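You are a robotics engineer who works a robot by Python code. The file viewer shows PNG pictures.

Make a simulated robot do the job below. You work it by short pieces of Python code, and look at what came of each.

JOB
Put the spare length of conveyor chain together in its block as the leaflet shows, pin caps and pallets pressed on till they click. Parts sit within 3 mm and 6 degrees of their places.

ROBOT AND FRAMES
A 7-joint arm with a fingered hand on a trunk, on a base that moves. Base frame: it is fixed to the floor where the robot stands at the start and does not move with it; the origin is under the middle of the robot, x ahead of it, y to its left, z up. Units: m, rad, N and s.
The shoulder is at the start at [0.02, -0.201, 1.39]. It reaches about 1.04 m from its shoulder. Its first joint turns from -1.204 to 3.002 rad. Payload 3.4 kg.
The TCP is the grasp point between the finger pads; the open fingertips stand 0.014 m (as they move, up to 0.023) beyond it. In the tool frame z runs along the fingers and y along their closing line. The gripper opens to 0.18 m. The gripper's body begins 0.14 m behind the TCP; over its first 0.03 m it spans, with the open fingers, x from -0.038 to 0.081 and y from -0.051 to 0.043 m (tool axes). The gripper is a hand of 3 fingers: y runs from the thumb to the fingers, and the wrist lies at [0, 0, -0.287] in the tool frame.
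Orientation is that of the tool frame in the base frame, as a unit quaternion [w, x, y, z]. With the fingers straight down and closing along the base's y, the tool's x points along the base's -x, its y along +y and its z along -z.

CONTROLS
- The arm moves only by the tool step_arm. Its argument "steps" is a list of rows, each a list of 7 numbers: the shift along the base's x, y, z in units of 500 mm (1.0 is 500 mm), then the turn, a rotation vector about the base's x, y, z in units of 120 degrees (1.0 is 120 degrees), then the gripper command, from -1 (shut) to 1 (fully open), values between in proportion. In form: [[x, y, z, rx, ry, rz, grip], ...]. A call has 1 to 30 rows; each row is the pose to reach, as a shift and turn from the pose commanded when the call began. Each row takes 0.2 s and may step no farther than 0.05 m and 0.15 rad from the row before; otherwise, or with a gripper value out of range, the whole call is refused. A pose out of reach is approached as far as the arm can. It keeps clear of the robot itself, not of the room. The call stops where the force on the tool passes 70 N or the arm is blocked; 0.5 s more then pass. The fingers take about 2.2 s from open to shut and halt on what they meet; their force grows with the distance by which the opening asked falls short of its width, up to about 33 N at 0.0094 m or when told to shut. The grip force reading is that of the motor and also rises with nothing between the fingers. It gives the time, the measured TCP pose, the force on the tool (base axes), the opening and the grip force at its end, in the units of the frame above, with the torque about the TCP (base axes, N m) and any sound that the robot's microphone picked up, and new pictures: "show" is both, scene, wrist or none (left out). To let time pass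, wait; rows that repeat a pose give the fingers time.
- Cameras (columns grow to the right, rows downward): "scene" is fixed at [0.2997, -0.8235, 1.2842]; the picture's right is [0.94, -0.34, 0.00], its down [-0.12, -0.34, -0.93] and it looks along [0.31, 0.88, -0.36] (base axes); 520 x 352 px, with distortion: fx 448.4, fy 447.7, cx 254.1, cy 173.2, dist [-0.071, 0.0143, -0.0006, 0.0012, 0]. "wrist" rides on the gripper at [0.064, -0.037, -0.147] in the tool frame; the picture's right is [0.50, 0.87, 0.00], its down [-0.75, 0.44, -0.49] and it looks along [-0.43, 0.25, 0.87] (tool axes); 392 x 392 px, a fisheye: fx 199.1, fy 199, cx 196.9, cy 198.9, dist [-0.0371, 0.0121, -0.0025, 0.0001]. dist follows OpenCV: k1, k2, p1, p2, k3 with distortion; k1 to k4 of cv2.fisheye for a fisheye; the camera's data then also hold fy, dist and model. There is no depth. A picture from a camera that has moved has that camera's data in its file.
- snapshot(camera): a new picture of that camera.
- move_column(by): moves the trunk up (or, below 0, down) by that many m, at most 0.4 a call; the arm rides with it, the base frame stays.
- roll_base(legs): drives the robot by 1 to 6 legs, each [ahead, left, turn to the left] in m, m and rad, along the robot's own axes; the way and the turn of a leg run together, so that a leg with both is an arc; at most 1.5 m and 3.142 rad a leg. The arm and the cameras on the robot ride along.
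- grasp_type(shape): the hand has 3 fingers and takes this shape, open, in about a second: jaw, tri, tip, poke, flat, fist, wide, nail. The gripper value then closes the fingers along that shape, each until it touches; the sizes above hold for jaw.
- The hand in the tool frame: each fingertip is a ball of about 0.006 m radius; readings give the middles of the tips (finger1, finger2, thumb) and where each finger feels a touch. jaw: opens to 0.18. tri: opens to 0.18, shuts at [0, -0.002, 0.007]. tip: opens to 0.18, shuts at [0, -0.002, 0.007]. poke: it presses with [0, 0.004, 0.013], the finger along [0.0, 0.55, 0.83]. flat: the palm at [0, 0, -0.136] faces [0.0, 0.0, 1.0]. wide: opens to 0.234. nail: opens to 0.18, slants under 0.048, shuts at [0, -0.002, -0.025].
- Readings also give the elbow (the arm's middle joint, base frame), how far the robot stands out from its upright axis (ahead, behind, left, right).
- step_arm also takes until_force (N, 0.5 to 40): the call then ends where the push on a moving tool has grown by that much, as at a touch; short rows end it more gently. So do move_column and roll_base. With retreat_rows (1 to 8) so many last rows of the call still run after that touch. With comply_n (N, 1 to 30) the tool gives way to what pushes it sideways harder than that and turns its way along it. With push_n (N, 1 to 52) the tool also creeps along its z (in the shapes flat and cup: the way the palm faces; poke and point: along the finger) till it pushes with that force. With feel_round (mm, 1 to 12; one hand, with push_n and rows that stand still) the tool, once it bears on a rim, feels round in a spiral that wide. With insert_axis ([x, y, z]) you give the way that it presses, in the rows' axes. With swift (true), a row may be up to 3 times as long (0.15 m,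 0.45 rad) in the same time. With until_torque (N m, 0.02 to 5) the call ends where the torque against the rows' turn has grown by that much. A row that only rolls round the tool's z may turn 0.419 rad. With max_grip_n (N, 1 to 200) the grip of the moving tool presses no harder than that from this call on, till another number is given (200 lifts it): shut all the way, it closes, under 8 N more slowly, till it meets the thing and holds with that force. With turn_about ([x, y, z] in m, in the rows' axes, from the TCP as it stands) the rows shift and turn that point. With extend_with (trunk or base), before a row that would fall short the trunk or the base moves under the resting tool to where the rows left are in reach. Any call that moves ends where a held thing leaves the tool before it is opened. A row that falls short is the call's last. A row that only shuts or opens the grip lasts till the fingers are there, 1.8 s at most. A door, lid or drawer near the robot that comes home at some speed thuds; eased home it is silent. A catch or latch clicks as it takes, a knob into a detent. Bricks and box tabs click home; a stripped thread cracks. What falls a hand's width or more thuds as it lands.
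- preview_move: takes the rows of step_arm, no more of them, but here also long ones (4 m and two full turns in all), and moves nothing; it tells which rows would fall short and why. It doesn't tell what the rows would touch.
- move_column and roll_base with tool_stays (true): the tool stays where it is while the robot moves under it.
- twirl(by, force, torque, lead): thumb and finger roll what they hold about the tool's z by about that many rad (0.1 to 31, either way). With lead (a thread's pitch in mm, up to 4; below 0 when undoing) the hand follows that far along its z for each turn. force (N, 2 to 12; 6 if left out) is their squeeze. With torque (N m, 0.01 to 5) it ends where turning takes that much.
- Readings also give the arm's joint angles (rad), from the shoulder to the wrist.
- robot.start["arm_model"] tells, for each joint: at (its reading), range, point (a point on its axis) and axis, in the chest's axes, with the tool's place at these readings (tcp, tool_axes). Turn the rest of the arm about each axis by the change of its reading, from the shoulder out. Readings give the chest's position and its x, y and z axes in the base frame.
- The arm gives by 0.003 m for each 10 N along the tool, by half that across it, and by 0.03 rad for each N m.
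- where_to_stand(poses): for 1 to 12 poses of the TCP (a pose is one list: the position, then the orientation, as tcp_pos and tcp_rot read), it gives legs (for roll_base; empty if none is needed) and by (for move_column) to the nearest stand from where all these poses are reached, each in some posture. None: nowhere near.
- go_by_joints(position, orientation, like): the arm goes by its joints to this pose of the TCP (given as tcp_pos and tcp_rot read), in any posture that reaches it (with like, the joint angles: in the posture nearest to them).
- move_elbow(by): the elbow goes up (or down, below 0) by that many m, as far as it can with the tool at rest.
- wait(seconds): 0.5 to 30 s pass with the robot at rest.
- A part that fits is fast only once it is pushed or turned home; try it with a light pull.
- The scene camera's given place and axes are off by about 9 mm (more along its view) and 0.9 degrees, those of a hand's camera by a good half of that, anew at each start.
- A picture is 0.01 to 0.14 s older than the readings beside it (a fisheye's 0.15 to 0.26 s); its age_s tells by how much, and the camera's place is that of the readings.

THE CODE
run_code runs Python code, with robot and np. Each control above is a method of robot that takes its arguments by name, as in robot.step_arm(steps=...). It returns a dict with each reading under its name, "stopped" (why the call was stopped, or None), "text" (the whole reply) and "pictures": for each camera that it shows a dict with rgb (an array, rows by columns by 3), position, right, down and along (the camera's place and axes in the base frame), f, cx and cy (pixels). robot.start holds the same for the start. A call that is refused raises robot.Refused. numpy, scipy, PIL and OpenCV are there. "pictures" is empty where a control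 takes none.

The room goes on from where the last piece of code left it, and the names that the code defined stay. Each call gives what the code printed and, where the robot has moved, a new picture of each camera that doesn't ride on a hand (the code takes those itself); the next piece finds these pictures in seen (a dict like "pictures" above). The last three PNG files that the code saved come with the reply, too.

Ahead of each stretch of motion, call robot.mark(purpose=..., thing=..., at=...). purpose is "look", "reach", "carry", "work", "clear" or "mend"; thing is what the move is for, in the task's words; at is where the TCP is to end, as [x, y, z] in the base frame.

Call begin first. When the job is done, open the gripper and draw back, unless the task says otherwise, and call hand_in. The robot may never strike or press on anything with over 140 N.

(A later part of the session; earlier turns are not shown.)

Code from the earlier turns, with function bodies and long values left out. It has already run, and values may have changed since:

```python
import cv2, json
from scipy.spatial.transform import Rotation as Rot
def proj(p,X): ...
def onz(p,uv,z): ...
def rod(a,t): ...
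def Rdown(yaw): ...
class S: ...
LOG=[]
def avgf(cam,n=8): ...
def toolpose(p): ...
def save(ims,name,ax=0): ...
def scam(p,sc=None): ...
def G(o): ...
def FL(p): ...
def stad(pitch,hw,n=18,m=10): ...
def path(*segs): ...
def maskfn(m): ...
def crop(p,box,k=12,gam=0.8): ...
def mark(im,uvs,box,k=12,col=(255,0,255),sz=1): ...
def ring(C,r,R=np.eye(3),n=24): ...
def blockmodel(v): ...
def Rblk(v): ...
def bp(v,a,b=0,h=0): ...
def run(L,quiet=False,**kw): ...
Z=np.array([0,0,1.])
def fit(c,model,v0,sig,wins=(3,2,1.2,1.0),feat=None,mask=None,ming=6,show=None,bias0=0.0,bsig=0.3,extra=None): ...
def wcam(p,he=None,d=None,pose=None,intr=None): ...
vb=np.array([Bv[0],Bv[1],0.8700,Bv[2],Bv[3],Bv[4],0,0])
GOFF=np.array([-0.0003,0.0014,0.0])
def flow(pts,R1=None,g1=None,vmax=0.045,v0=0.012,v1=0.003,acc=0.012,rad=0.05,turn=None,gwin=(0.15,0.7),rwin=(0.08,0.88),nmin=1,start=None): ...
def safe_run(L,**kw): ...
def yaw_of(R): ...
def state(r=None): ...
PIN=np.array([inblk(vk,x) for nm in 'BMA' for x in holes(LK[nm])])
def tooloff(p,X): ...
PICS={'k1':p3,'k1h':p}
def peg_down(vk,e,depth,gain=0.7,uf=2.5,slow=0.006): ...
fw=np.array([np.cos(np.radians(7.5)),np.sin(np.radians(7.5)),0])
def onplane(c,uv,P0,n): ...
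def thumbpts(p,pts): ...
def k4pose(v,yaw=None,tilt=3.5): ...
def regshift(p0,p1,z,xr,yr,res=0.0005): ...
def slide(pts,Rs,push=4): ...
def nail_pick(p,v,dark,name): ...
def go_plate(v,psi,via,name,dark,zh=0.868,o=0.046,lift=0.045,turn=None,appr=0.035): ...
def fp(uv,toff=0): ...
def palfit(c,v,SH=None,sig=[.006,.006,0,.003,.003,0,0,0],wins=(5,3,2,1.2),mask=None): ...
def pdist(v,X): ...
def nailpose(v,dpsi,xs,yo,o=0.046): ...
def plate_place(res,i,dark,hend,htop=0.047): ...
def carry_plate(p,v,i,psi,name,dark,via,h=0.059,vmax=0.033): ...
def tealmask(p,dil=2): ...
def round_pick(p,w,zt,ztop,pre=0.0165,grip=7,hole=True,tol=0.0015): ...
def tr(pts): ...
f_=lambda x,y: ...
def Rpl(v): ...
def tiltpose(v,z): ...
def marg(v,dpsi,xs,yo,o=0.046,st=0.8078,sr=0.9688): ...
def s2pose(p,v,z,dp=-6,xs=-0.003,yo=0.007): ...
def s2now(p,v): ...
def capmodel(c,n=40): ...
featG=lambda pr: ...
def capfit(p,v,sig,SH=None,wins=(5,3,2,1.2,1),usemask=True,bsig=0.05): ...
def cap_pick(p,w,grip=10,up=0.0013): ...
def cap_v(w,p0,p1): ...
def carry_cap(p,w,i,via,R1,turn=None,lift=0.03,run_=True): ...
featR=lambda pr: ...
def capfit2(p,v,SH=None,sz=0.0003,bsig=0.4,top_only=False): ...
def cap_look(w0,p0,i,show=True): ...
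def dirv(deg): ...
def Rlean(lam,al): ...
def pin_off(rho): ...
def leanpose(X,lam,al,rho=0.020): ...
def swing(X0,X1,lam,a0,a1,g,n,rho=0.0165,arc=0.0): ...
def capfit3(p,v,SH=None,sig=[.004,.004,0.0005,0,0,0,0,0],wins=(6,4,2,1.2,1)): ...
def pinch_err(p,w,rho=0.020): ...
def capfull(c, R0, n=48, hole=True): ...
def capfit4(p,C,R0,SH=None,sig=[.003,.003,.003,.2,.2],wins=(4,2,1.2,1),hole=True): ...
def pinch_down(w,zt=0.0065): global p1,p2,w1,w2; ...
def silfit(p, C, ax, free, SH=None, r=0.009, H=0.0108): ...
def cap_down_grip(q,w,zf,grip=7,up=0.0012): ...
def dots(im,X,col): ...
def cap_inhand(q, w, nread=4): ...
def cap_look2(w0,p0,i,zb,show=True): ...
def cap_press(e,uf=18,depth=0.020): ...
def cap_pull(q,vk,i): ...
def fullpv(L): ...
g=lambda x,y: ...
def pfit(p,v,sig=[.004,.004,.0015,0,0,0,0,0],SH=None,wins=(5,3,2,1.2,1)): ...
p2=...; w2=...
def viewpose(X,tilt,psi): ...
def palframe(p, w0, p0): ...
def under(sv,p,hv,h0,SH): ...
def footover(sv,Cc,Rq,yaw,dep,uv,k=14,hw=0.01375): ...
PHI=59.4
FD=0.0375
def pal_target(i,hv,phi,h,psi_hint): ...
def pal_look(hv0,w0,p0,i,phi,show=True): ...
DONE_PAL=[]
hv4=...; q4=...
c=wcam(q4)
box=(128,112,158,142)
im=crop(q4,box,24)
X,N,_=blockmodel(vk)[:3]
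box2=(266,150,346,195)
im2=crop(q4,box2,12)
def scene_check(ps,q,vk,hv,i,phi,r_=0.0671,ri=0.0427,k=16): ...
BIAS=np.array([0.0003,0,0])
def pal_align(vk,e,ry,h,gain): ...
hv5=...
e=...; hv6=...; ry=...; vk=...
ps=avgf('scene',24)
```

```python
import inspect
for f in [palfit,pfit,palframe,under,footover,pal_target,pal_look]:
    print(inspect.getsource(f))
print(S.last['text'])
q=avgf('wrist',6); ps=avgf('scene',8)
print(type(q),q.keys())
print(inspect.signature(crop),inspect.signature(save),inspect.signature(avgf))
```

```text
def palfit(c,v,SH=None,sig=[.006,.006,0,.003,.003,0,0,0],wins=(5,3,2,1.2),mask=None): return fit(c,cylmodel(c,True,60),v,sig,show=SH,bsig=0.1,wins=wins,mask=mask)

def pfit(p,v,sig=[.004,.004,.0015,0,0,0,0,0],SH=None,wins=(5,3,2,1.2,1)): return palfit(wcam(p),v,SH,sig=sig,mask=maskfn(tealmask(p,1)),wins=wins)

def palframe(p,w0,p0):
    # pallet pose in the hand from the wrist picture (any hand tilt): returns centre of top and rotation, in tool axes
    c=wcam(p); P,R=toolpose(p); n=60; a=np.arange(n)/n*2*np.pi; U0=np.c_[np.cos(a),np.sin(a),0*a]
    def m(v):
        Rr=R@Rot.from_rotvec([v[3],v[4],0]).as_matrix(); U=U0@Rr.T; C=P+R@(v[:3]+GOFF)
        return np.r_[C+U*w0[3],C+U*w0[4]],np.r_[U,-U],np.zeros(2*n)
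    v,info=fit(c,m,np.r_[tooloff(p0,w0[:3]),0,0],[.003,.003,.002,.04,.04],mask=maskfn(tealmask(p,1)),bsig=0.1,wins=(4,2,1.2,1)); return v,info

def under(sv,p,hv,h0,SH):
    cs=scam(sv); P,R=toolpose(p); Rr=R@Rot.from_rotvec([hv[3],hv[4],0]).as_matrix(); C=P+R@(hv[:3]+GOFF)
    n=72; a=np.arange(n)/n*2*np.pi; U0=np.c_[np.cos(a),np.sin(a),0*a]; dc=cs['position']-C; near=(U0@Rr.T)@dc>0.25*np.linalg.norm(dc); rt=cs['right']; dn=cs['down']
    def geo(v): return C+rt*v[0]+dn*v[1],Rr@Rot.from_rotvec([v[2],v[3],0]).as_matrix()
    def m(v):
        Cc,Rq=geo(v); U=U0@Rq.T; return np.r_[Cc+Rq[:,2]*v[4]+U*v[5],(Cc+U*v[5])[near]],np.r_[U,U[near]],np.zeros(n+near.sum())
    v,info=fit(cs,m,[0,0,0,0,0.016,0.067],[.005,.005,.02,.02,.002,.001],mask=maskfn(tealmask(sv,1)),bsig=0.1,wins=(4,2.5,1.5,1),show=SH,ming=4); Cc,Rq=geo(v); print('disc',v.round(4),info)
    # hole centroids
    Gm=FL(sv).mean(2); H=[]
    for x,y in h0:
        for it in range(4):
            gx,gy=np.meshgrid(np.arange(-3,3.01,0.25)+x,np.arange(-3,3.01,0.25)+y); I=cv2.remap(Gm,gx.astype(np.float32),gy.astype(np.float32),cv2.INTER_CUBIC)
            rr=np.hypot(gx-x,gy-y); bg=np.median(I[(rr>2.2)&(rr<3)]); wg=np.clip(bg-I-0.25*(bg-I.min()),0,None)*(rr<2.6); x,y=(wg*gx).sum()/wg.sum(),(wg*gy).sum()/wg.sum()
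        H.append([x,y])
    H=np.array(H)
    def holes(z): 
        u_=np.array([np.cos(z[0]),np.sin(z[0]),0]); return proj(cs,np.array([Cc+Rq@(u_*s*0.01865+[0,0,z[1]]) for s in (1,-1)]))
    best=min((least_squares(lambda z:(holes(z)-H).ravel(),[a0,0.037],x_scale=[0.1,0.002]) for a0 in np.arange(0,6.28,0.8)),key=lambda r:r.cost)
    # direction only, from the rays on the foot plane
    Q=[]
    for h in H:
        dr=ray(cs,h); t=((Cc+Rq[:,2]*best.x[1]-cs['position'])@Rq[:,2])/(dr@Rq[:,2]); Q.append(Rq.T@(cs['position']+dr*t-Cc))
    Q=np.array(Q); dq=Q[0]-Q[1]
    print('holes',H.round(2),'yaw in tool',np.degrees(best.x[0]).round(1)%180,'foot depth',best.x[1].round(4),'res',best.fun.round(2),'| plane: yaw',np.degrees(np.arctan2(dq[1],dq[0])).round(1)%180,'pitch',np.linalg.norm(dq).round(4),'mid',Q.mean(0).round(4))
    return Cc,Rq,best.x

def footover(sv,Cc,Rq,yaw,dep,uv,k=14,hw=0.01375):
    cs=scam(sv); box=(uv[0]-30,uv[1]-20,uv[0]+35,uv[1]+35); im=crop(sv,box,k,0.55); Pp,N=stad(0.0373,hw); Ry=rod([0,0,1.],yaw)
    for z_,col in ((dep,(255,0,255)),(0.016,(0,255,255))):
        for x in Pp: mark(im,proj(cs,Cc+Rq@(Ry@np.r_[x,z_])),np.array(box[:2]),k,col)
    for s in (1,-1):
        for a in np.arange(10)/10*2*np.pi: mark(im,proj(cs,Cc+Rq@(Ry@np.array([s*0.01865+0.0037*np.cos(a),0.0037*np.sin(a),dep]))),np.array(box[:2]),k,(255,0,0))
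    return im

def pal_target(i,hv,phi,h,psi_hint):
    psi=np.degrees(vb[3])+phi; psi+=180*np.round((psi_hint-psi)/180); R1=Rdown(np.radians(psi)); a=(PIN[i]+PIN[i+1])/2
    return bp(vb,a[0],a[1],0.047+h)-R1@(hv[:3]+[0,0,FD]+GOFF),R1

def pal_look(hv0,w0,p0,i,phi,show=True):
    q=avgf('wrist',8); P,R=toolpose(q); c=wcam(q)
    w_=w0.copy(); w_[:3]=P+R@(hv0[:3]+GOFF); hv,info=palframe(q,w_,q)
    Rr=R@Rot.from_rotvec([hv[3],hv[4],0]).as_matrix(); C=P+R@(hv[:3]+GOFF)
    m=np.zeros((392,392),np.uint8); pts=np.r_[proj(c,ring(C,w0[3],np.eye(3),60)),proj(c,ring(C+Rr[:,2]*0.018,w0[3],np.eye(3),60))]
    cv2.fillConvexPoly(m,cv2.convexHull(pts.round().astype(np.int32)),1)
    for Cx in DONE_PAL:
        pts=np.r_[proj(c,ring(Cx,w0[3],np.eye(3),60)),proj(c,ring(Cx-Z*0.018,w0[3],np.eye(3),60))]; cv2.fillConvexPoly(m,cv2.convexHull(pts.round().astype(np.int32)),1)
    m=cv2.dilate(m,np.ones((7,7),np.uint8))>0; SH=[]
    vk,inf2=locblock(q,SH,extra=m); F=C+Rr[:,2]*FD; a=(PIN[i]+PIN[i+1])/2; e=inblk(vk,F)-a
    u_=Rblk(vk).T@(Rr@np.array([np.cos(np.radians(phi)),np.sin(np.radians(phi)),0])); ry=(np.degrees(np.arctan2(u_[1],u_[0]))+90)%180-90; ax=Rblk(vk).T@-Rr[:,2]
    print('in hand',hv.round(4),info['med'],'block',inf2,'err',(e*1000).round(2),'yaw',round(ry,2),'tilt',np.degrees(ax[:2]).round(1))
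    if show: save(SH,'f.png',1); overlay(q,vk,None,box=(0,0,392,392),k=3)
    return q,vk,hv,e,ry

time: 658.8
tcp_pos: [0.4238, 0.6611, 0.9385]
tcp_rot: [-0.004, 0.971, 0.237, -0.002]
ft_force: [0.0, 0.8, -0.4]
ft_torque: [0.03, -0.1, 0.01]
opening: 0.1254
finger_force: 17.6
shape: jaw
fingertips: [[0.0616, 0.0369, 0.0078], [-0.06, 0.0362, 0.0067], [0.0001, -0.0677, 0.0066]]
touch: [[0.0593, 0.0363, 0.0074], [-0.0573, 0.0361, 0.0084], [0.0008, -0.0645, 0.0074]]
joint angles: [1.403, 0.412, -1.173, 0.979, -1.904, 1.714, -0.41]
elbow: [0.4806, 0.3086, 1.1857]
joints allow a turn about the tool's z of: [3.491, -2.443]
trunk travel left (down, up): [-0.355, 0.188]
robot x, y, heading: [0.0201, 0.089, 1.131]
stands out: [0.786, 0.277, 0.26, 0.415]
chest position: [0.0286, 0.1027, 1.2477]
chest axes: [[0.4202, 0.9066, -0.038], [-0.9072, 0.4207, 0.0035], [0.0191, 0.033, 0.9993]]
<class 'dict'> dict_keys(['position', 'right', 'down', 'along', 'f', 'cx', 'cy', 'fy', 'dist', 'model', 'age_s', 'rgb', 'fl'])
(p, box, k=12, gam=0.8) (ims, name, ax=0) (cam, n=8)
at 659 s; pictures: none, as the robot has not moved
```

```python
save([crop(q,(0,0,392,392),2)],'w.png',1)
save([crop(ps,(0,0,520,352),2)],'s0.png',1)
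save([crop(ps,(110,80,230,170),9)],'s.png',1)
print(PIN, vb, vk, e, hv6)
```

```text
[[-0.093  -0.0002  0.047 ]
 [-0.0557 -0.0004  0.047 ]
 [-0.0183  0.0002  0.041 ]
 [ 0.019  -0.0002  0.041 ]
 [ 0.0563  0.0003  0.047 ]
 [ 0.0936  0.0002  0.047 ]] [ 0.4889  0.6179  0.87   -0.5533  0.2957  0.0869  0.      0.    ] [ 0.49    0.6181  0.8675 -0.5514  0.2957  0.0869  0.002   0.0011] [-0.0006  0.0001 -0.0102] [ 0.0013  0.0028 -0.0012 -0.0002 -0.0009]
at 659 s; pictures: w.png, s0.png, s.png
```

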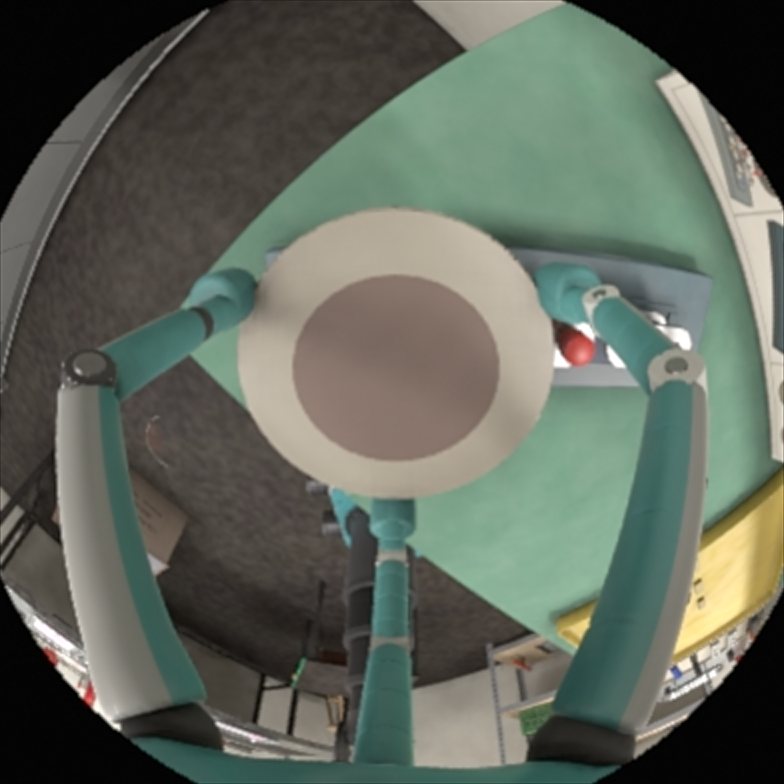

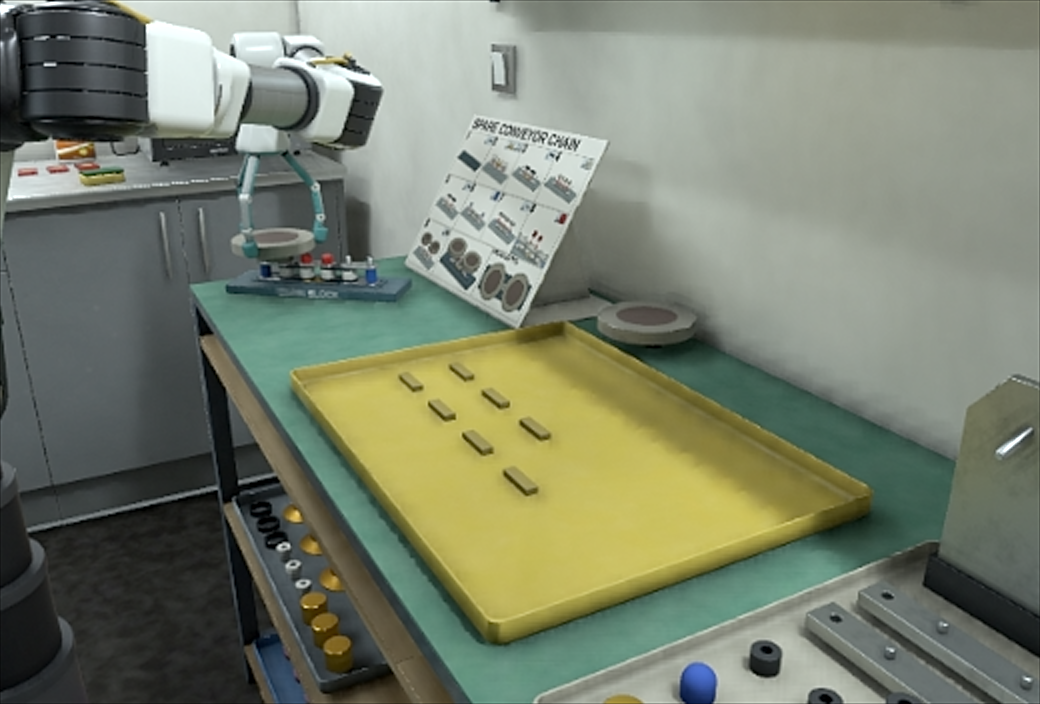

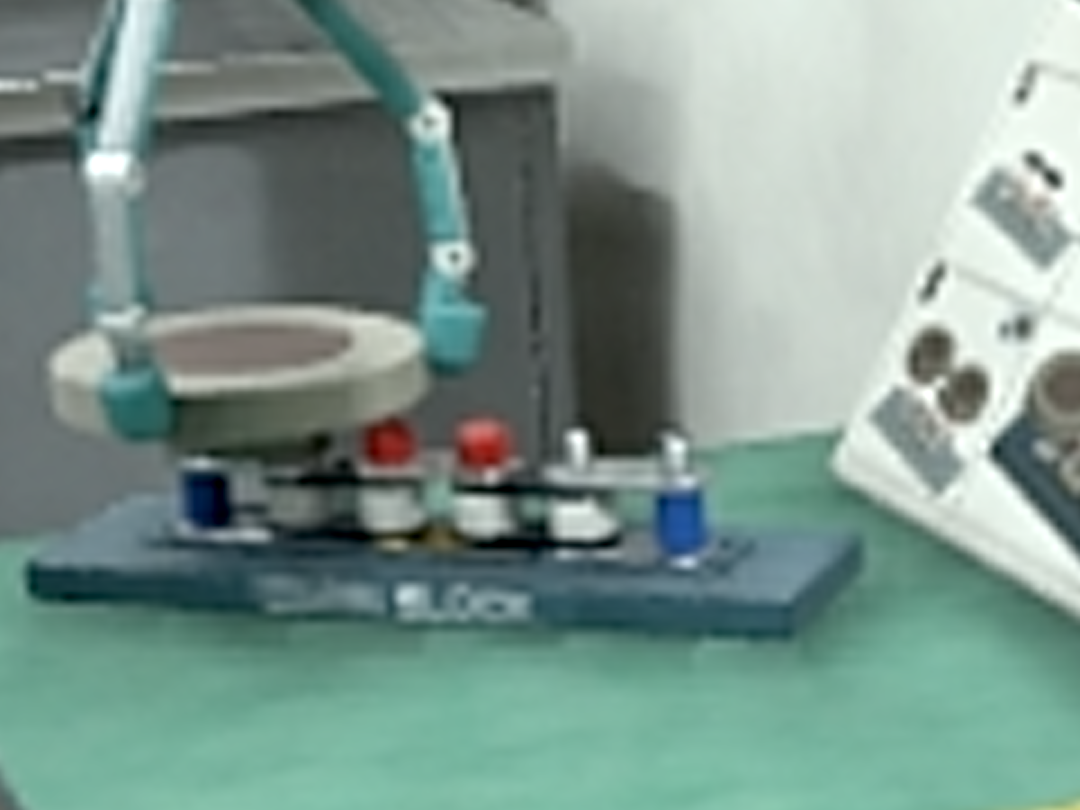

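```python
Ppre=S.P.copy()
robot.mark(purpose='work',thing='pallet',at=(S.P-Z*0.004).round(3).tolist())
g=G(0.114)
r=run([(S.P,S.R,g)]+path((S.P-Z*0.011,S.R,g,8)),until_force=22,max_grip_n=30)
print(r['text'])
q,vk,hv,e,ry=pal_look(hv6,w2,p2,0,59.4,show=False)
ps=avgf('scene',8); save([crop(ps,(110,80,230,170),9)],'s.png',1)
```

```text
{'stopped': None, 'tcp_pos': [0.4221, 0.6615, 0.9378], 'ft_force': [-0.4, 1.0, 14.2], 'opening': 0.1224, 'finger_force': 29.5}
   touch : [[0.059, 0.0365, 0.0064], [-0.0572, 0.0355, 0.0071], [-0.0007, -0.0624, 0.0065]]
   joints allow a turn about the tool's z of : [3.491, -2.443]
   heard : snap
time: 660.8
tcp_pos: [0.4221, 0.6615, 0.9378]
tcp_rot: [-0.005, 0.971, 0.238, 0.001]
ft_force: [-0.4, 1.0, 14.2]
ft_torque: [-0.08, -0.12, -0.05]
opening: 0.1224
finger_force: 29.5
shape: jaw
fingertips: [[0.0612, 0.0381, 0.0063], [-0.06, 0.0362, 0.0067], [0.0003, -0.0667, 0.0072]]
touch: [[0.059, 0.0365, 0.0064], [-0.0572, 0.0355, 0.0071], [-0.0007, -0.0624, 0.0065]]
joint angles: [1.4, 0.408, -1.175, 0.97, -1.908, 1.705, -0.415]
elbow: [0.4771, 0.3077, 1.1849]
joints allow a turn about the tool's z of: [3.491, -2.443]
trunk travel left (down, up): [-0.355, 0.188]
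robot x, y, heading: [0.0201, 0.089, 1.131]
stands out: [0.785, 0.277, 0.26, 0.413]
chest position: [0.0268, 0.1027, 1.2481]
chest axes: [[0.4203, 0.9067, -0.0359], [-0.9072, 0.4207, 0.0026], [0.0175, 0.0314, 0.9994]]
heard: snap
in hand [ 0.0015  0.0033 -0.0023  0.0005  0.0035] 0.11 block {'n': 65, 'N': 168, 'med': 0.1, 'inl': 0.92, 'bias': 0.0} err [  0.01  -0.37 -13.81] yaw -0.02 tilt [ 0.5 -0.6]
at 661 s; pictures: scene, s.png
```

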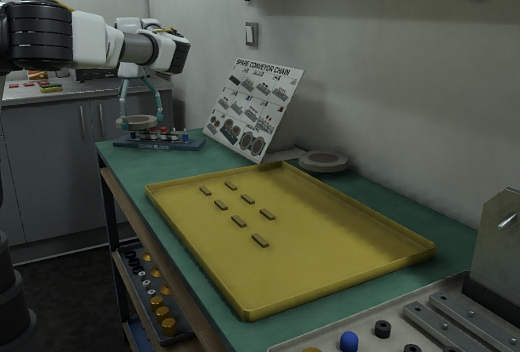

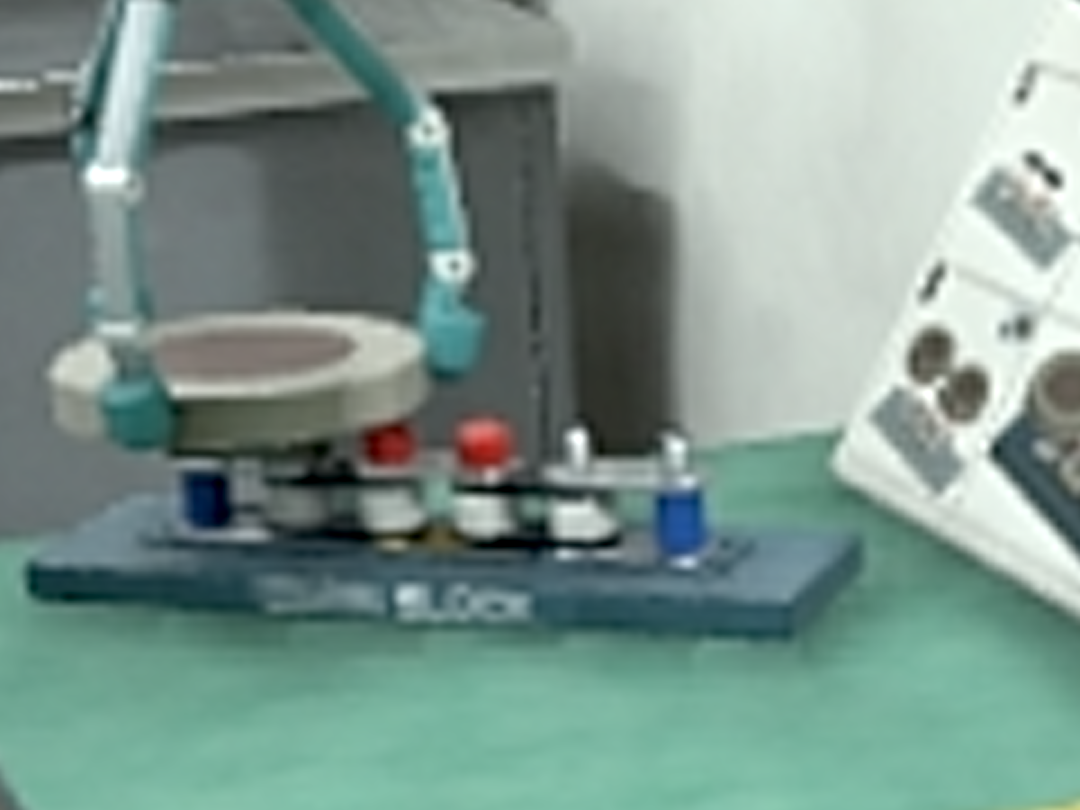

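```python
robot.mark(purpose='work',thing='pallet',at=(Ppre).round(3).tolist())
a=ps
r=run(path((Ppre-Z*0.0035,S.R,None,3),(Ppre-Z*0.0005,S.R,None,3),(Ppre-Z*0.0005,S.R,None,3)))
q,vk,hv,e,ry=pal_look(hv,w2,p2,0,59.4,show=False)
ps=avgf('scene',8); save([crop(a,(110,105,210,155),9),crop(ps,(110,105,210,155),9)],'s.png',0)
```

```text
{'stopped': None, 'tcp_pos': [0.4223, 0.662, 0.9386], 'ft_force': [-1.4, 1.7, 2.0], 'opening': 0.1225, 'finger_force': 30.2}
   mean force : [-1.2, 2.02, 0.89]
   touch : [[0.0589, 0.0368, 0.0072], [-0.0572, 0.0362, 0.0072], [0.0001, -0.0622, 0.0063]]
   joints allow a turn about the tool's z of : [3.491, -2.443]
in hand [ 0.0016  0.0035 -0.0018  0.0037  0.0053] 0.12 block {'n': 62, 'N': 168, 'med': 0.17, 'inl': 0.94, 'bias': -0.0} err [ -1.08  -0.06 -12.71] yaw -0.03 tilt [ 0.4 -0.7]
at 663 s; pictures: scene, s.png
```

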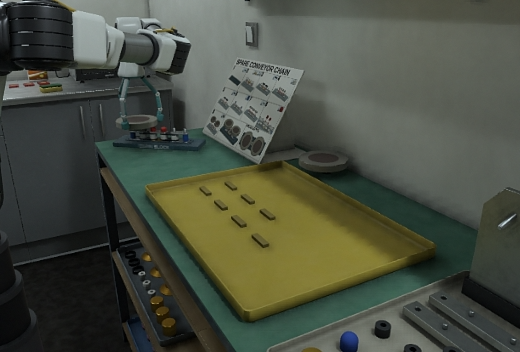

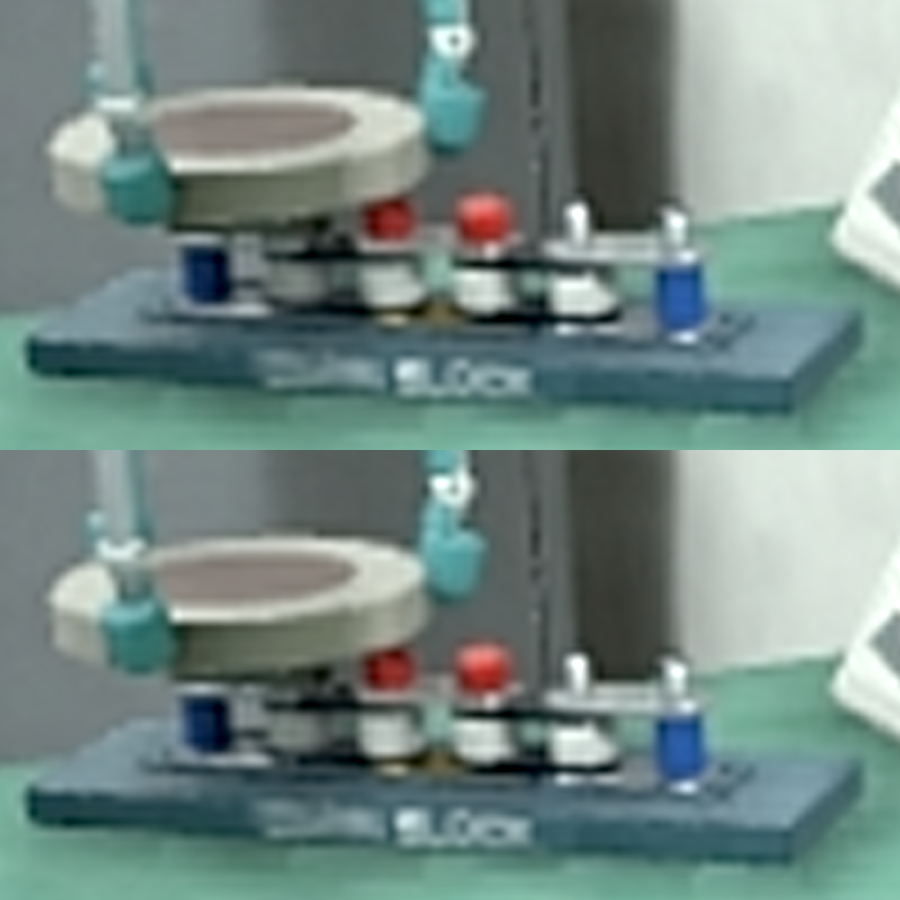

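```python
robot.mark(purpose='work',thing='pallet',at=(Ppre+Z*0.003).round(3).tolist())
Pn=S.P.copy()
r=run(path((S.P+Z*0.006,S.R,None,6)),until_force=5.0)
q,vk,hv,e,ry=pal_look(hv,w2,p2,0,59.4,show=False)
b=avgf('scene',8); save([crop(a,(110,105,210,155),9),crop(b,(110,105,210,155),9)],'s.png',0)
```

```text
{'stopped': None, 'tcp_pos': [0.4239, 0.6611, 0.9434], 'ft_force': [0.7, -1.6, -7.0], 'opening': 0.1232, 'finger_force': 29.8}
   touch : [[0.0592, 0.0371, 0.0078], [-0.0568, 0.0355, 0.0074], [0.0, -0.0637, 0.0074]]
   joints allow a turn about the tool's z of : [3.491, -2.443]
in hand [ 0.0015  0.0038 -0.0012  0.0046  0.0004] 0.13 block {'n': 62, 'N': 168, 'med': 0.11, 'inl': 0.97, 'bias': 0.0} err [  1.73  -0.05 -10.82] yaw -0.04 tilt [ 0.7 -0.5]
at 664 s; pictures: scene, s.png
```

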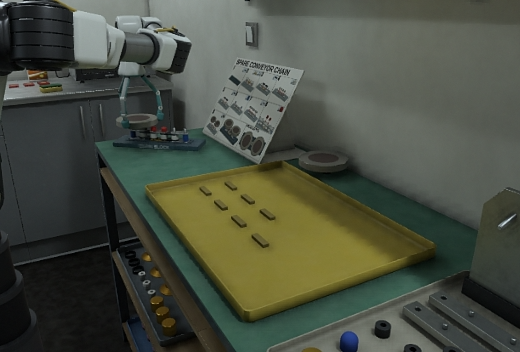

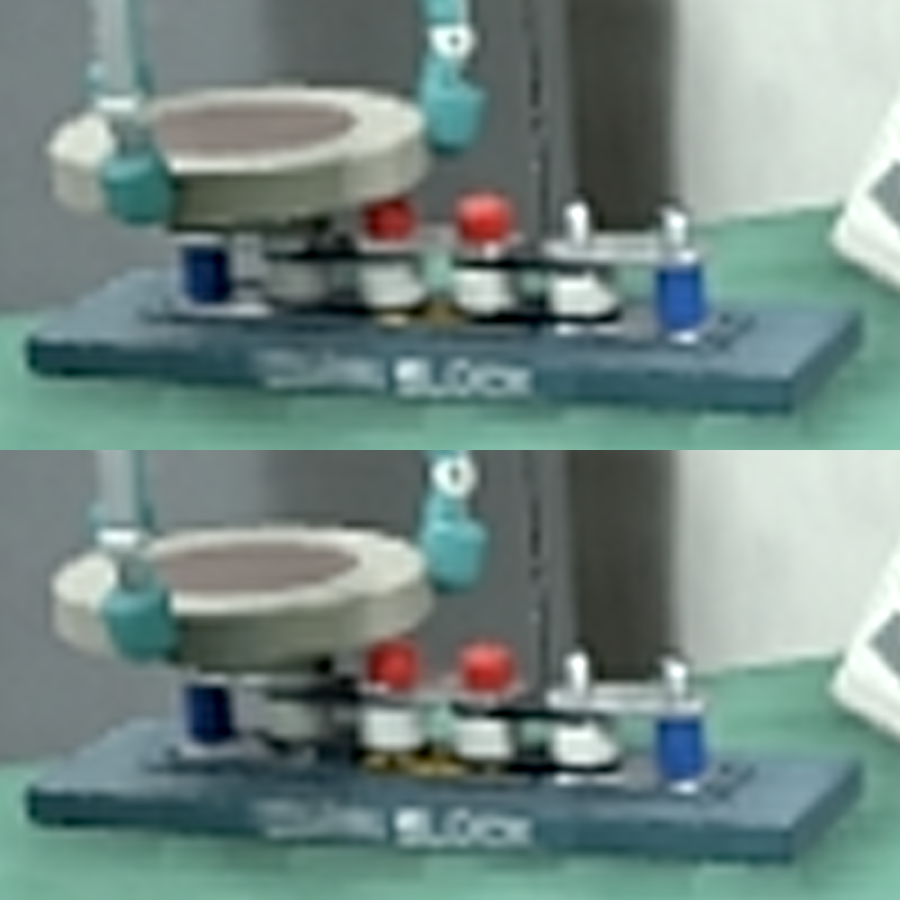

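```python
robot.mark(purpose='work',thing='pallet',at=(Ppre-Z*0.003).round(3).tolist())
r=run(path((Ppre-Z*0.005,S.R,None,6)),until_force=15)
q,vk,hv,e,ry=pal_look(hv,w2,p2,0,59.4,show=False)
b=avgf('scene',8); save([crop(a,(110,105,210,155),9),crop(b,(110,105,210,155),9)],'s.png',0)
save([crop(b,(270,130,370,190),10)],'p.png',0)
print(PICS.keys())
```

```text
{'stopped': None, 'tcp_pos': [0.423, 0.6607, 0.9376], 'ft_force': [0.3, -0.2, 7.9], 'opening': 0.1229, 'finger_force': 29.7}
   touch : [[0.0589, 0.0364, 0.0067], [-0.0571, 0.0364, 0.0072], [0.0009, -0.0629, 0.0069]]
   joints allow a turn about the tool's z of : [3.491, -2.443]
in hand [ 0.0015  0.0038 -0.0019  0.0027  0.0033] 0.13 block {'n': 66, 'N': 168, 'med': 0.11, 'inl': 0.92, 'bias': 0.0} err [  0.57  -0.2  -14.35] yaw -0.08 tilt [ 0.2 -0.6]
dict_keys(['k1', 'k1h', 'wh1', 'mid', 'wh3', 'wh4', 'wh4b', 'wh2', 'wh2b', 'k4', 'k2', 'b1', 'b2', 'b2p', 's1', 's3', 's2', 'done7', 'capfall', 'r1', 'sc_pal', 'pal1'])
at 666 s; pictures: scene, s.png, p.png
```

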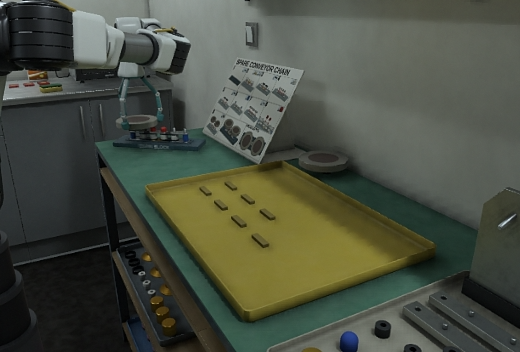

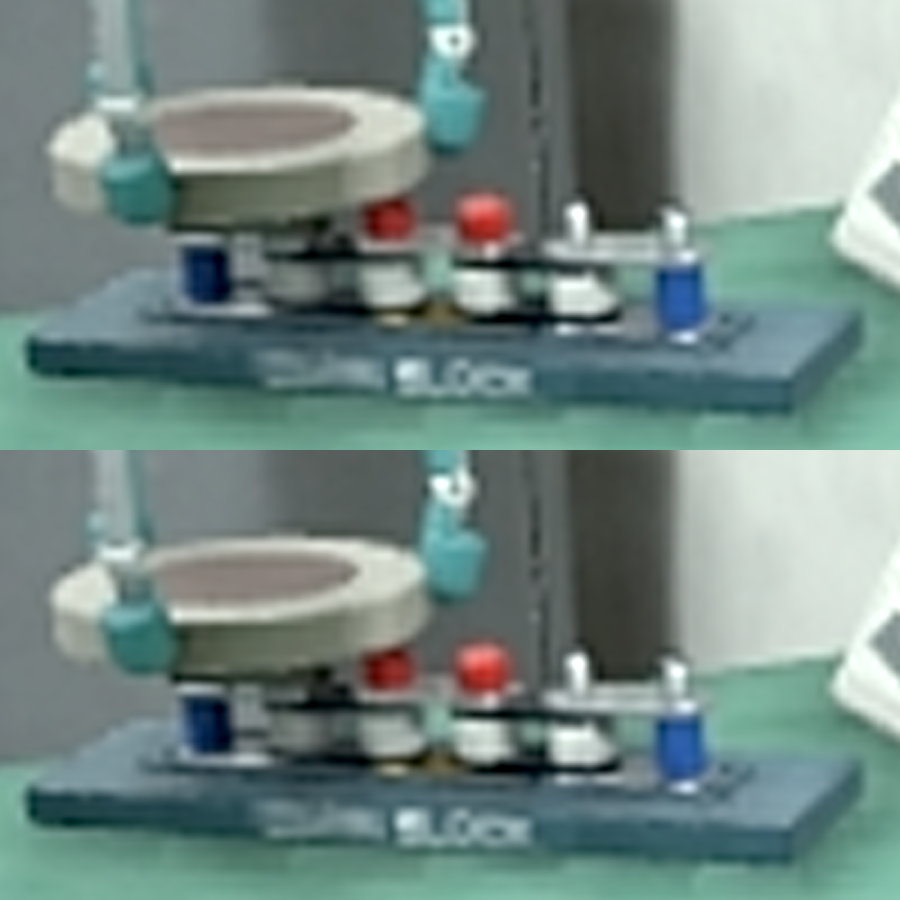

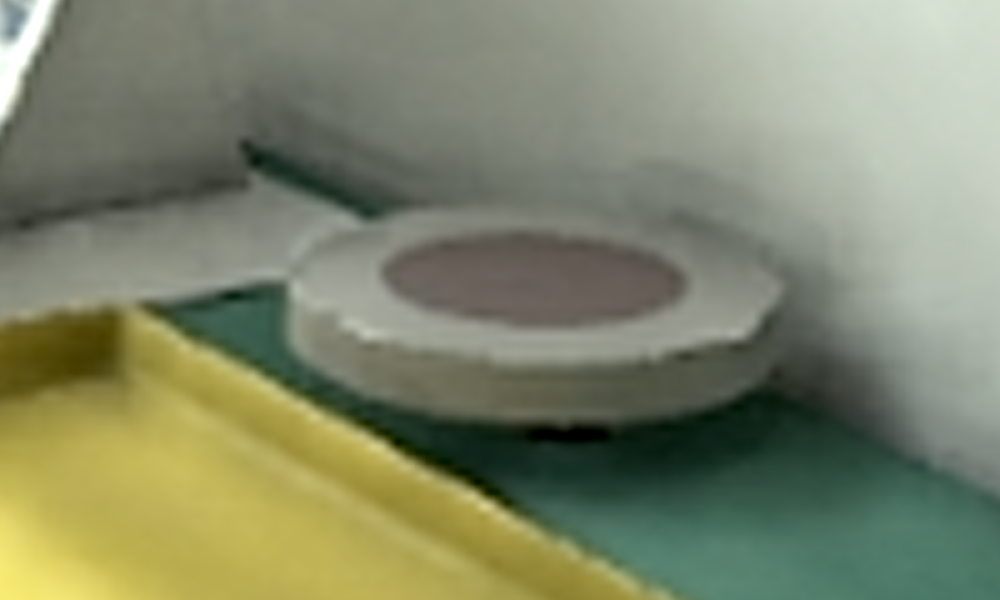

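```python
P_,R_=toolpose(q); DONE_PAL.append(P_+R_@(hv[:3]+GOFF)); print(DONE_PAL, w2)
sv=avgf('scene',40); cs=scam(sv); SH=[]
v0=np.array([0.865,0.19,0.890,0.0671,0.0427,0.0175,0,0]); print(len(w2))
v0=w2.copy(); v0[:3]=[0.865,0.19,0.890]
vs,info=palfit(cs,v0,SH,sig=[.01,.01,0,0,0,0,0,0]); print(vs.round(4),info)
save(SH,'f.png',1)
save([crop(sv,(305,160,345,182),28,0.6)],'p.png',0)
```

```text
[array([0.4257, 0.6564, 0.9407])] [ 0.7441 -0.1165  0.8931  0.0671  0.0427  0.016   0.      0.    ]
8
[0.8773 0.2025 0.89   0.0671 0.0427 0.016  0.     0.    ] {'n': 83, 'N': 90, 'med': 0.2, 'inl': 0.93, 'bias': 0.11}
at 666 s; pictures: f.png, p.png
```

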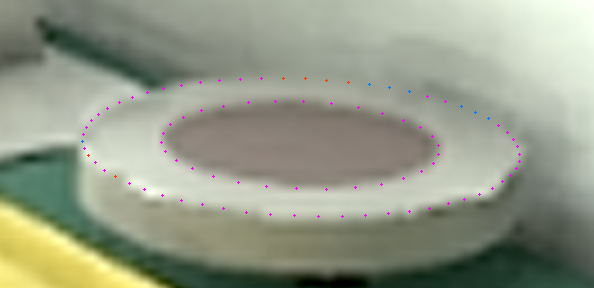

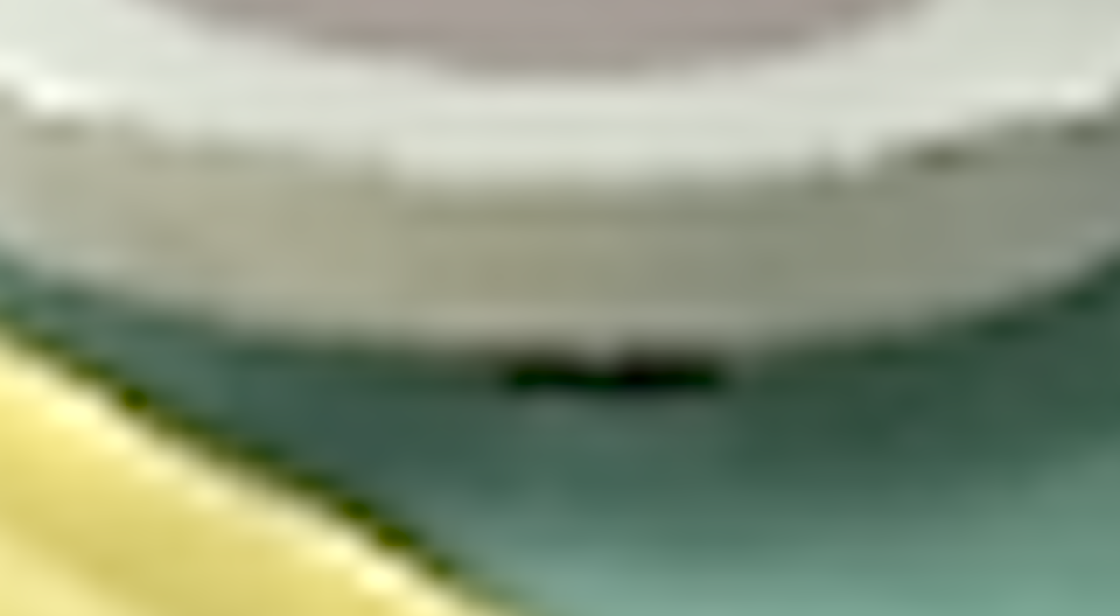

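```python
box=(305,160,345,182); k=28; ims=[]
vs2,info=palfit(cs,vs,None,sig=[.01,.01,0.003,0,0,0,0,0]); print(vs2.round(4),info)
Pp,N=stad(0.0373,0.013)
for hd in (61,76,91):
    im=crop(sv,box,k,0.6)
    for x in Pp: mark(im,proj(cs,vs[:3]+rod([0,0,1.],np.radians(hd))@np.r_[x,-FD]),np.array(box[:2]),k,(255,0,255))
    for x in ring(vs[:3]-Z*0.0175,0.0671,np.eye(3),90): mark(im,proj(cs,x),np.array(box[:2]),k,(0,255,255))
    ims.append(im[250:520])
save(ims,'p.png',0)
print(np.degrees(np.arctan2(*(cs['position']-vs[:3])[[1,0]])))
for nm in ('s2','b2'):
    p=PICS[nm]; c=wcam(p); uv=proj(c,np.array([0.865,0.19,0.89])); print(nm,uv,c['position'])
```

```text
[0.8764 0.201  0.8906 0.0671 0.0427 0.016  0.     0.    ] {'n': 83, 'N': 90, 'med': 0.19, 'inl': 0.93, 'bias': 0.11}
-119.44599884515496
s2 [ 97.1809 286.7353] [ 0.9056 -0.0263  1.0083]
b2 [267.0797 324.1572] [ 0.8492 -0.2479  1.0572]
at 666 s; pictures: p.png
```

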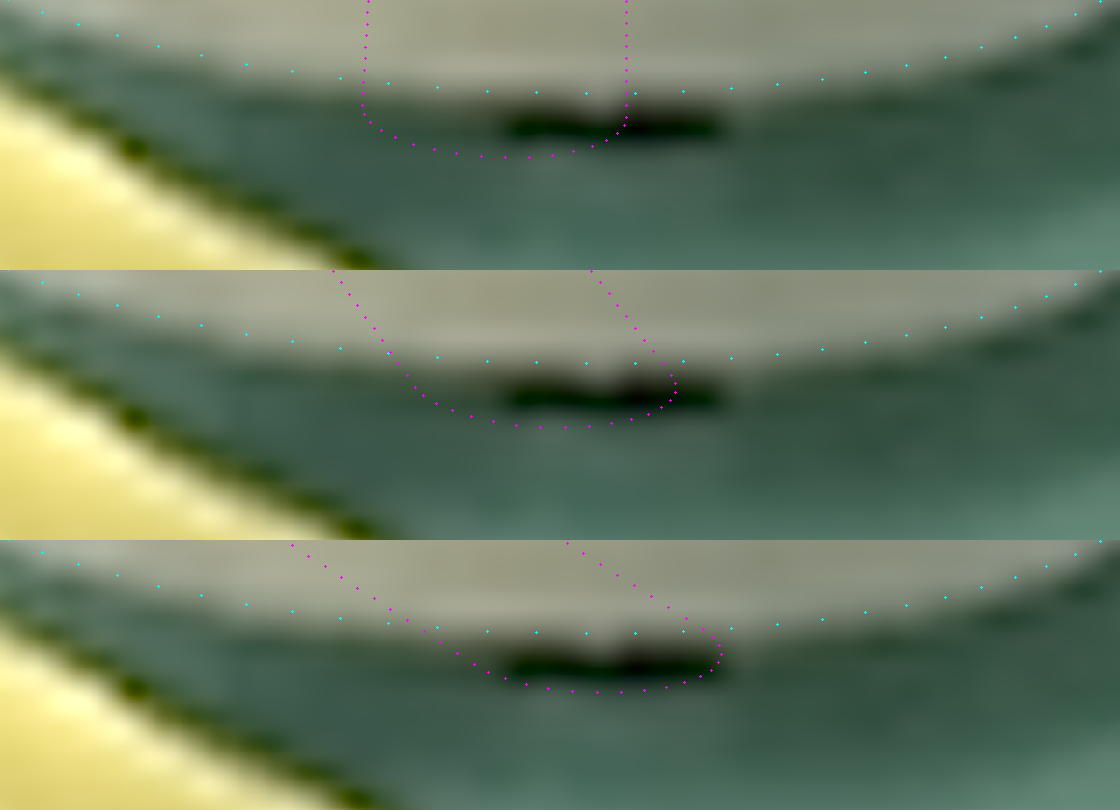

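```python
import re,ast
rows=[]
for t in LOG:
    d={}
    for ln in t.split('\n'):
        if ': ' in ln:
            k_,v_=ln.split(': ',1)
            try: d[k_]=ast.literal_eval(v_)
            except Exception: pass
    if 'stands out' not in d: continue
    x,y,h=d['robot x, y, heading']; P=np.array(d['tcp_pos']); qq=d['tcp_rot']; R=Rot.from_quat(qq[1:]+qq[:1]).as_matrix()
    if R[2,2]>-0.995: continue
    Wp=P-R[:,2]*0.287; el=np.array(d['elbow']); fa=np.degrees(np.arctan2(*(Wp-el)[[1,0]]))
    for nm,az,so in (('ahead',h,d['stands out'][0]),('right',h-np.pi/2,d['stands out'][3])):
        u=np.array([np.cos(az),np.sin(az)]); ext=so-(Wp[:2]-[x,y])@u
        if (Wp-el)[:2]@u>0.03: rows.append((nm,round((np.degrees(az)-fa+180)%360-180),round(ext,3),round((np.degrees(az-yaw_of(R))-210+180)%360-180),round(d['opening'],3)))
import collections
best=collections.defaultdict(lambda:(9,))
for nm,da,ext,dc,o in rows:
    kx=int(np.floor(da/10)*10)
    if ext<best[kx][0]: best[kx]=(ext,dc,o,nm)
for kx in sorted(best): print(kx,best[kx])
C2=np.array([0.868,0.192,0.890])
for psi in (35,277.5):
    R1=Rdown(np.radians(psi)); L=flow([S.P+Z*0.06,np.array([0.54,0.30,1.0]),np.array([0.72,0.14,0.985]),C2+Z*0.04],R1,G(0.158),turn=np.radians(psi)-yaw_of(S.R)%(2*np.pi))
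    print(psi,len(L),fullpv(L))
```

```text
-80 (np.float64(0.116), 25, 0.029, 'right')
-70 (np.float64(0.102), 117, 0.035, 'ahead')
-60 (np.float64(0.085), -32, 0.032, 'right')
-50 (np.float64(0.087), -32, 0.036, 'right')
-40 (np.float64(0.07), 66, 0.018, 'ahead')
-30 (np.float64(0.059), 97, 0.005, 'ahead')
-20 (np.float64(0.068), 87, 0.015, 'right')
-10 (np.float64(0.045), 110, 0.018, 'ahead')
0 (np.float64(0.04), 115, 0.0, 'ahead')
10 (np.float64(0.041), 119, 0.022, 'ahead')
20 (np.float64(0.112), 66, 0.026, 'ahead')
30 (np.float64(0.06), 112, 0.046, 'ahead')
40 (np.float64(0.403), 58, 0.036, 'ahead')
60 (np.float64(0.149), 177, 0.025, 'ahead')
70 (np.float64(0.148), 177, 0.025, 'ahead')
80 (np.float64(0.242), 54, 0.047, 'ahead')
35 28 every row is in reach
277.5 23 every row is in reach
at 666 s; pictures: scene
```

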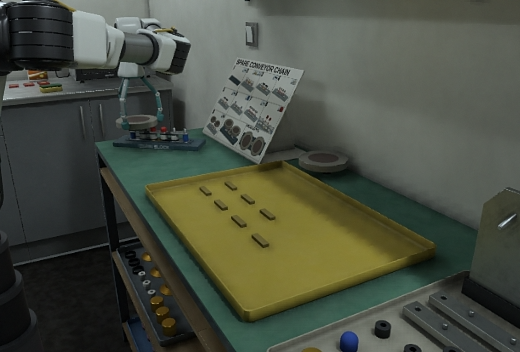

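```python
robot.mark(purpose='clear',thing='pallet',at=(S.P+Z*0.05).round(3).tolist())
r=run([(S.P+Z*0.002,S.R,G(0.158))],quiet=True); print(r['stopped'],r['ft_force'],r['opening'])
R35=Rdown(np.radians(35)); H=np.array([0.864,0.188,0.928])
L=flow([S.P+Z*0.065,np.array([0.55,0.27,1.0]),np.array([0.72,0.13,0.98]),H+[-0.02,-0.008,0.012],H],R35,G(0.158),turn=np.radians(35)-yaw_of(S.R)%(2*np.pi),rwin=(0.12,0.85),v1=0.005)
print(len(L))
robot.mark(purpose='reach',thing='pallet',at=H.round(3).tolist())
r=safe_run(L); state()
p3=avgf('wrist',8); SH=[]; w3=w2.copy(); w3[:3]=[0.868,0.192,0.890]
w3,info=pfit(p3,w3,sig=[.008,.008,.002,0,0,0,0,0],SH=SH,wins=(10,6,3,2,1.2,1)); print(w3.round(4),info,'tool off',tooloff(p3,w3[:3]).round(4))
save(SH,'f.png',1); save([crop(p3,(0,0,392,392),3)],'w.png',1)
```

```text
None [-0.9, -0.6, -0.5] 0.1285
31
{'stopped': None, 'tcp_pos': [0.8652, 0.188, 0.9283], 'ft_force': [0.7, 0.6, 0.5], 'opening': 0.1554, 'finger_force': 0.0}
   joints allow a turn about the tool's z of : [1.396, -4.538]
t 674.2 elbow [0.5913, -0.0431, 1.2235] q [1.185, 1.412, -1.103, 0.923, -1.663, 1.574, 1.585] tips [[0.074, 0.0429, 0.0073], [-0.0737, 0.0431, 0.0071], [-0.0001, -0.0854, 0.0065]]
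[0.8588 0.1878 0.8916 0.0671 0.0427 0.016  0.     0.    ] {'n': 23, 'N': 90, 'med': 0.25, 'inl': 0.7, 'bias': 0.06} tool off [0.0053 0.0026 0.0386]
at 674 s; pictures: scene, f.png, w.png
```

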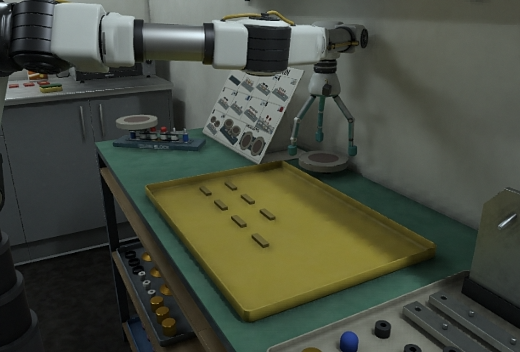

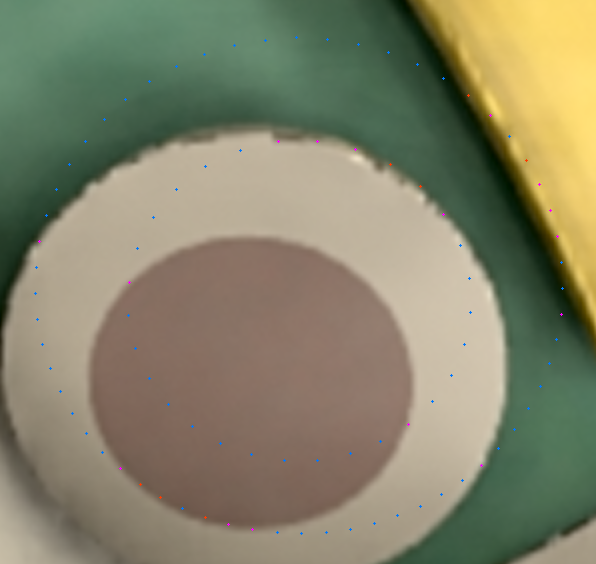

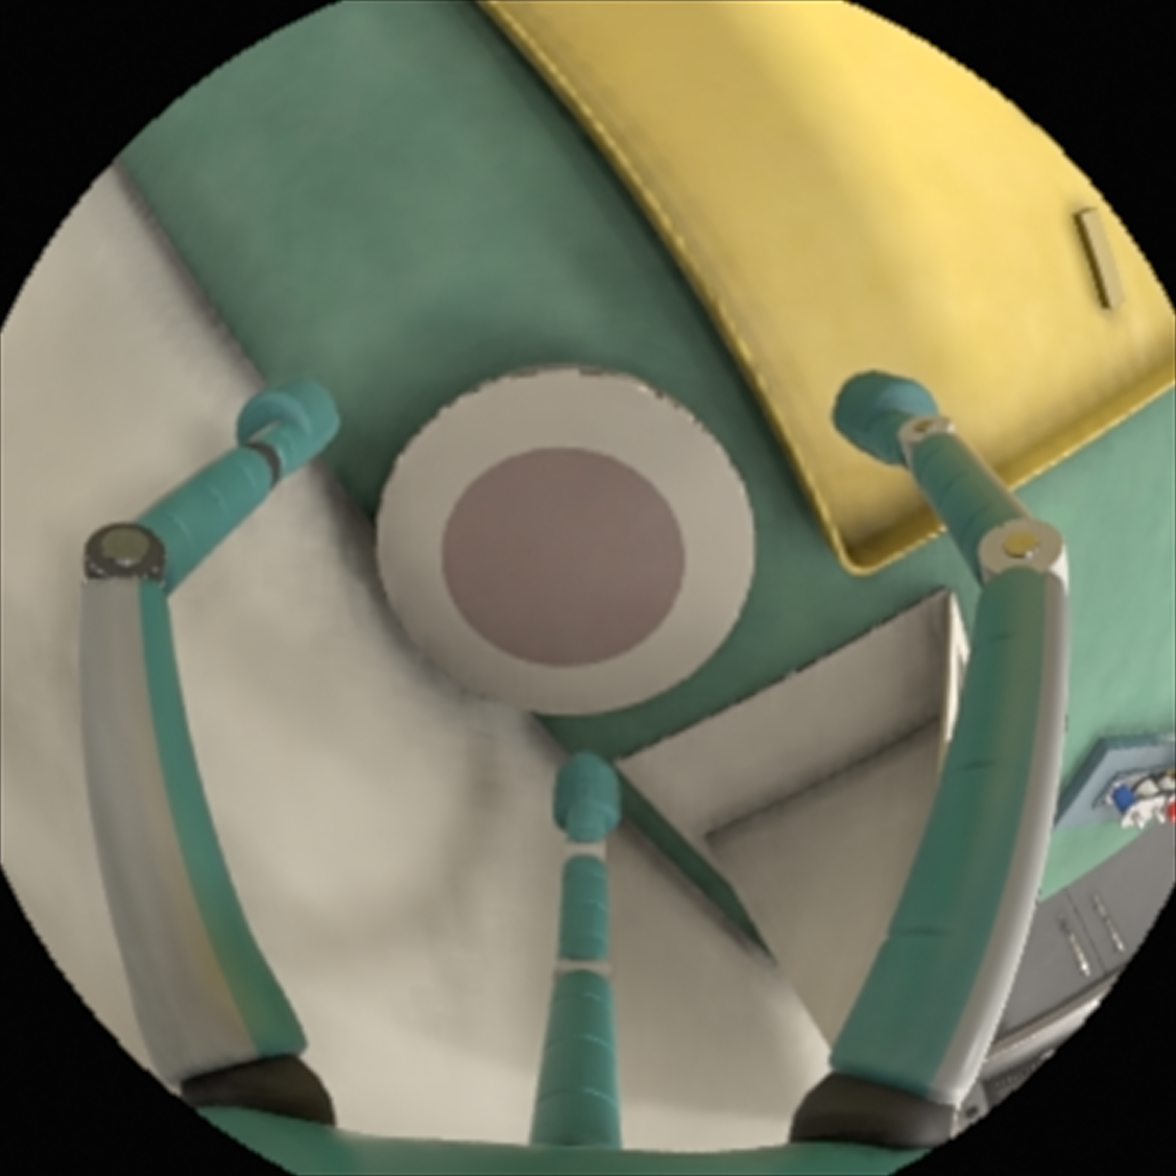

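```python
c=wcam(p3); w3=w2.copy(); w3[:3]=onz(c,np.array([188.,184.]),0.890); print(w3); SH=[]
w3,info=pfit(p3,w3,sig=[.008,.008,.002,0,0,0,0,0],SH=SH,wins=(5,3,2,1.2,1)); print(w3.round(4),info,'tool off',tooloff(p3,w3[:3]).round(4))
save(SH,'f.png',1)
for uv in ([43,57],[90,130],[123,170],[180,240],[197,254]):
    X=onz(c,np.array(uv,float),0.8525); print('wall base',X.round(4),'s',round(X[:2]@fw[:2],4))
for uv in ([207,254],[316,197]): print('stand',onz(c,np.array(uv,float),0.857).round(4))
print('pallet s',w3[:2]@fw[:2])
sv2=avgf('scene',10)
save([crop(b,(110,105,210,155),9),crop(sv2,(110,105,210,155),9)],'s.png',0)
save([crop(sv2,(270,10,390,190),6)],'s2.png',0)
```

```text
[0.8773 0.2    0.89   0.0671 0.0427 0.016  0.     0.    ]
[0.8801 0.2035 0.8909 0.0671 0.0427 0.016  0.     0.    ] {'n': 83, 'N': 90, 'med': 0.25, 'inl': 0.83, 'bias': 0.1} tool off [-0.0211  0.0031  0.0392]
wall base [ 0.9823 -0.0482  0.8525] s 0.9676
wall base [0.965  0.0942 0.8525] s 0.969
wall base [0.9526 0.1619 0.8525] s 0.9656
wall base [0.9378 0.292  0.8525] s 0.9678
wall base [0.9272 0.3294 0.8525] s 0.9622
stand [0.9112 0.3318 0.857 ]
stand [0.7268 0.3053 0.857 ]
pallet s 0.8991140043842307
at 674 s; pictures: f.png, s.png, s2.png
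```

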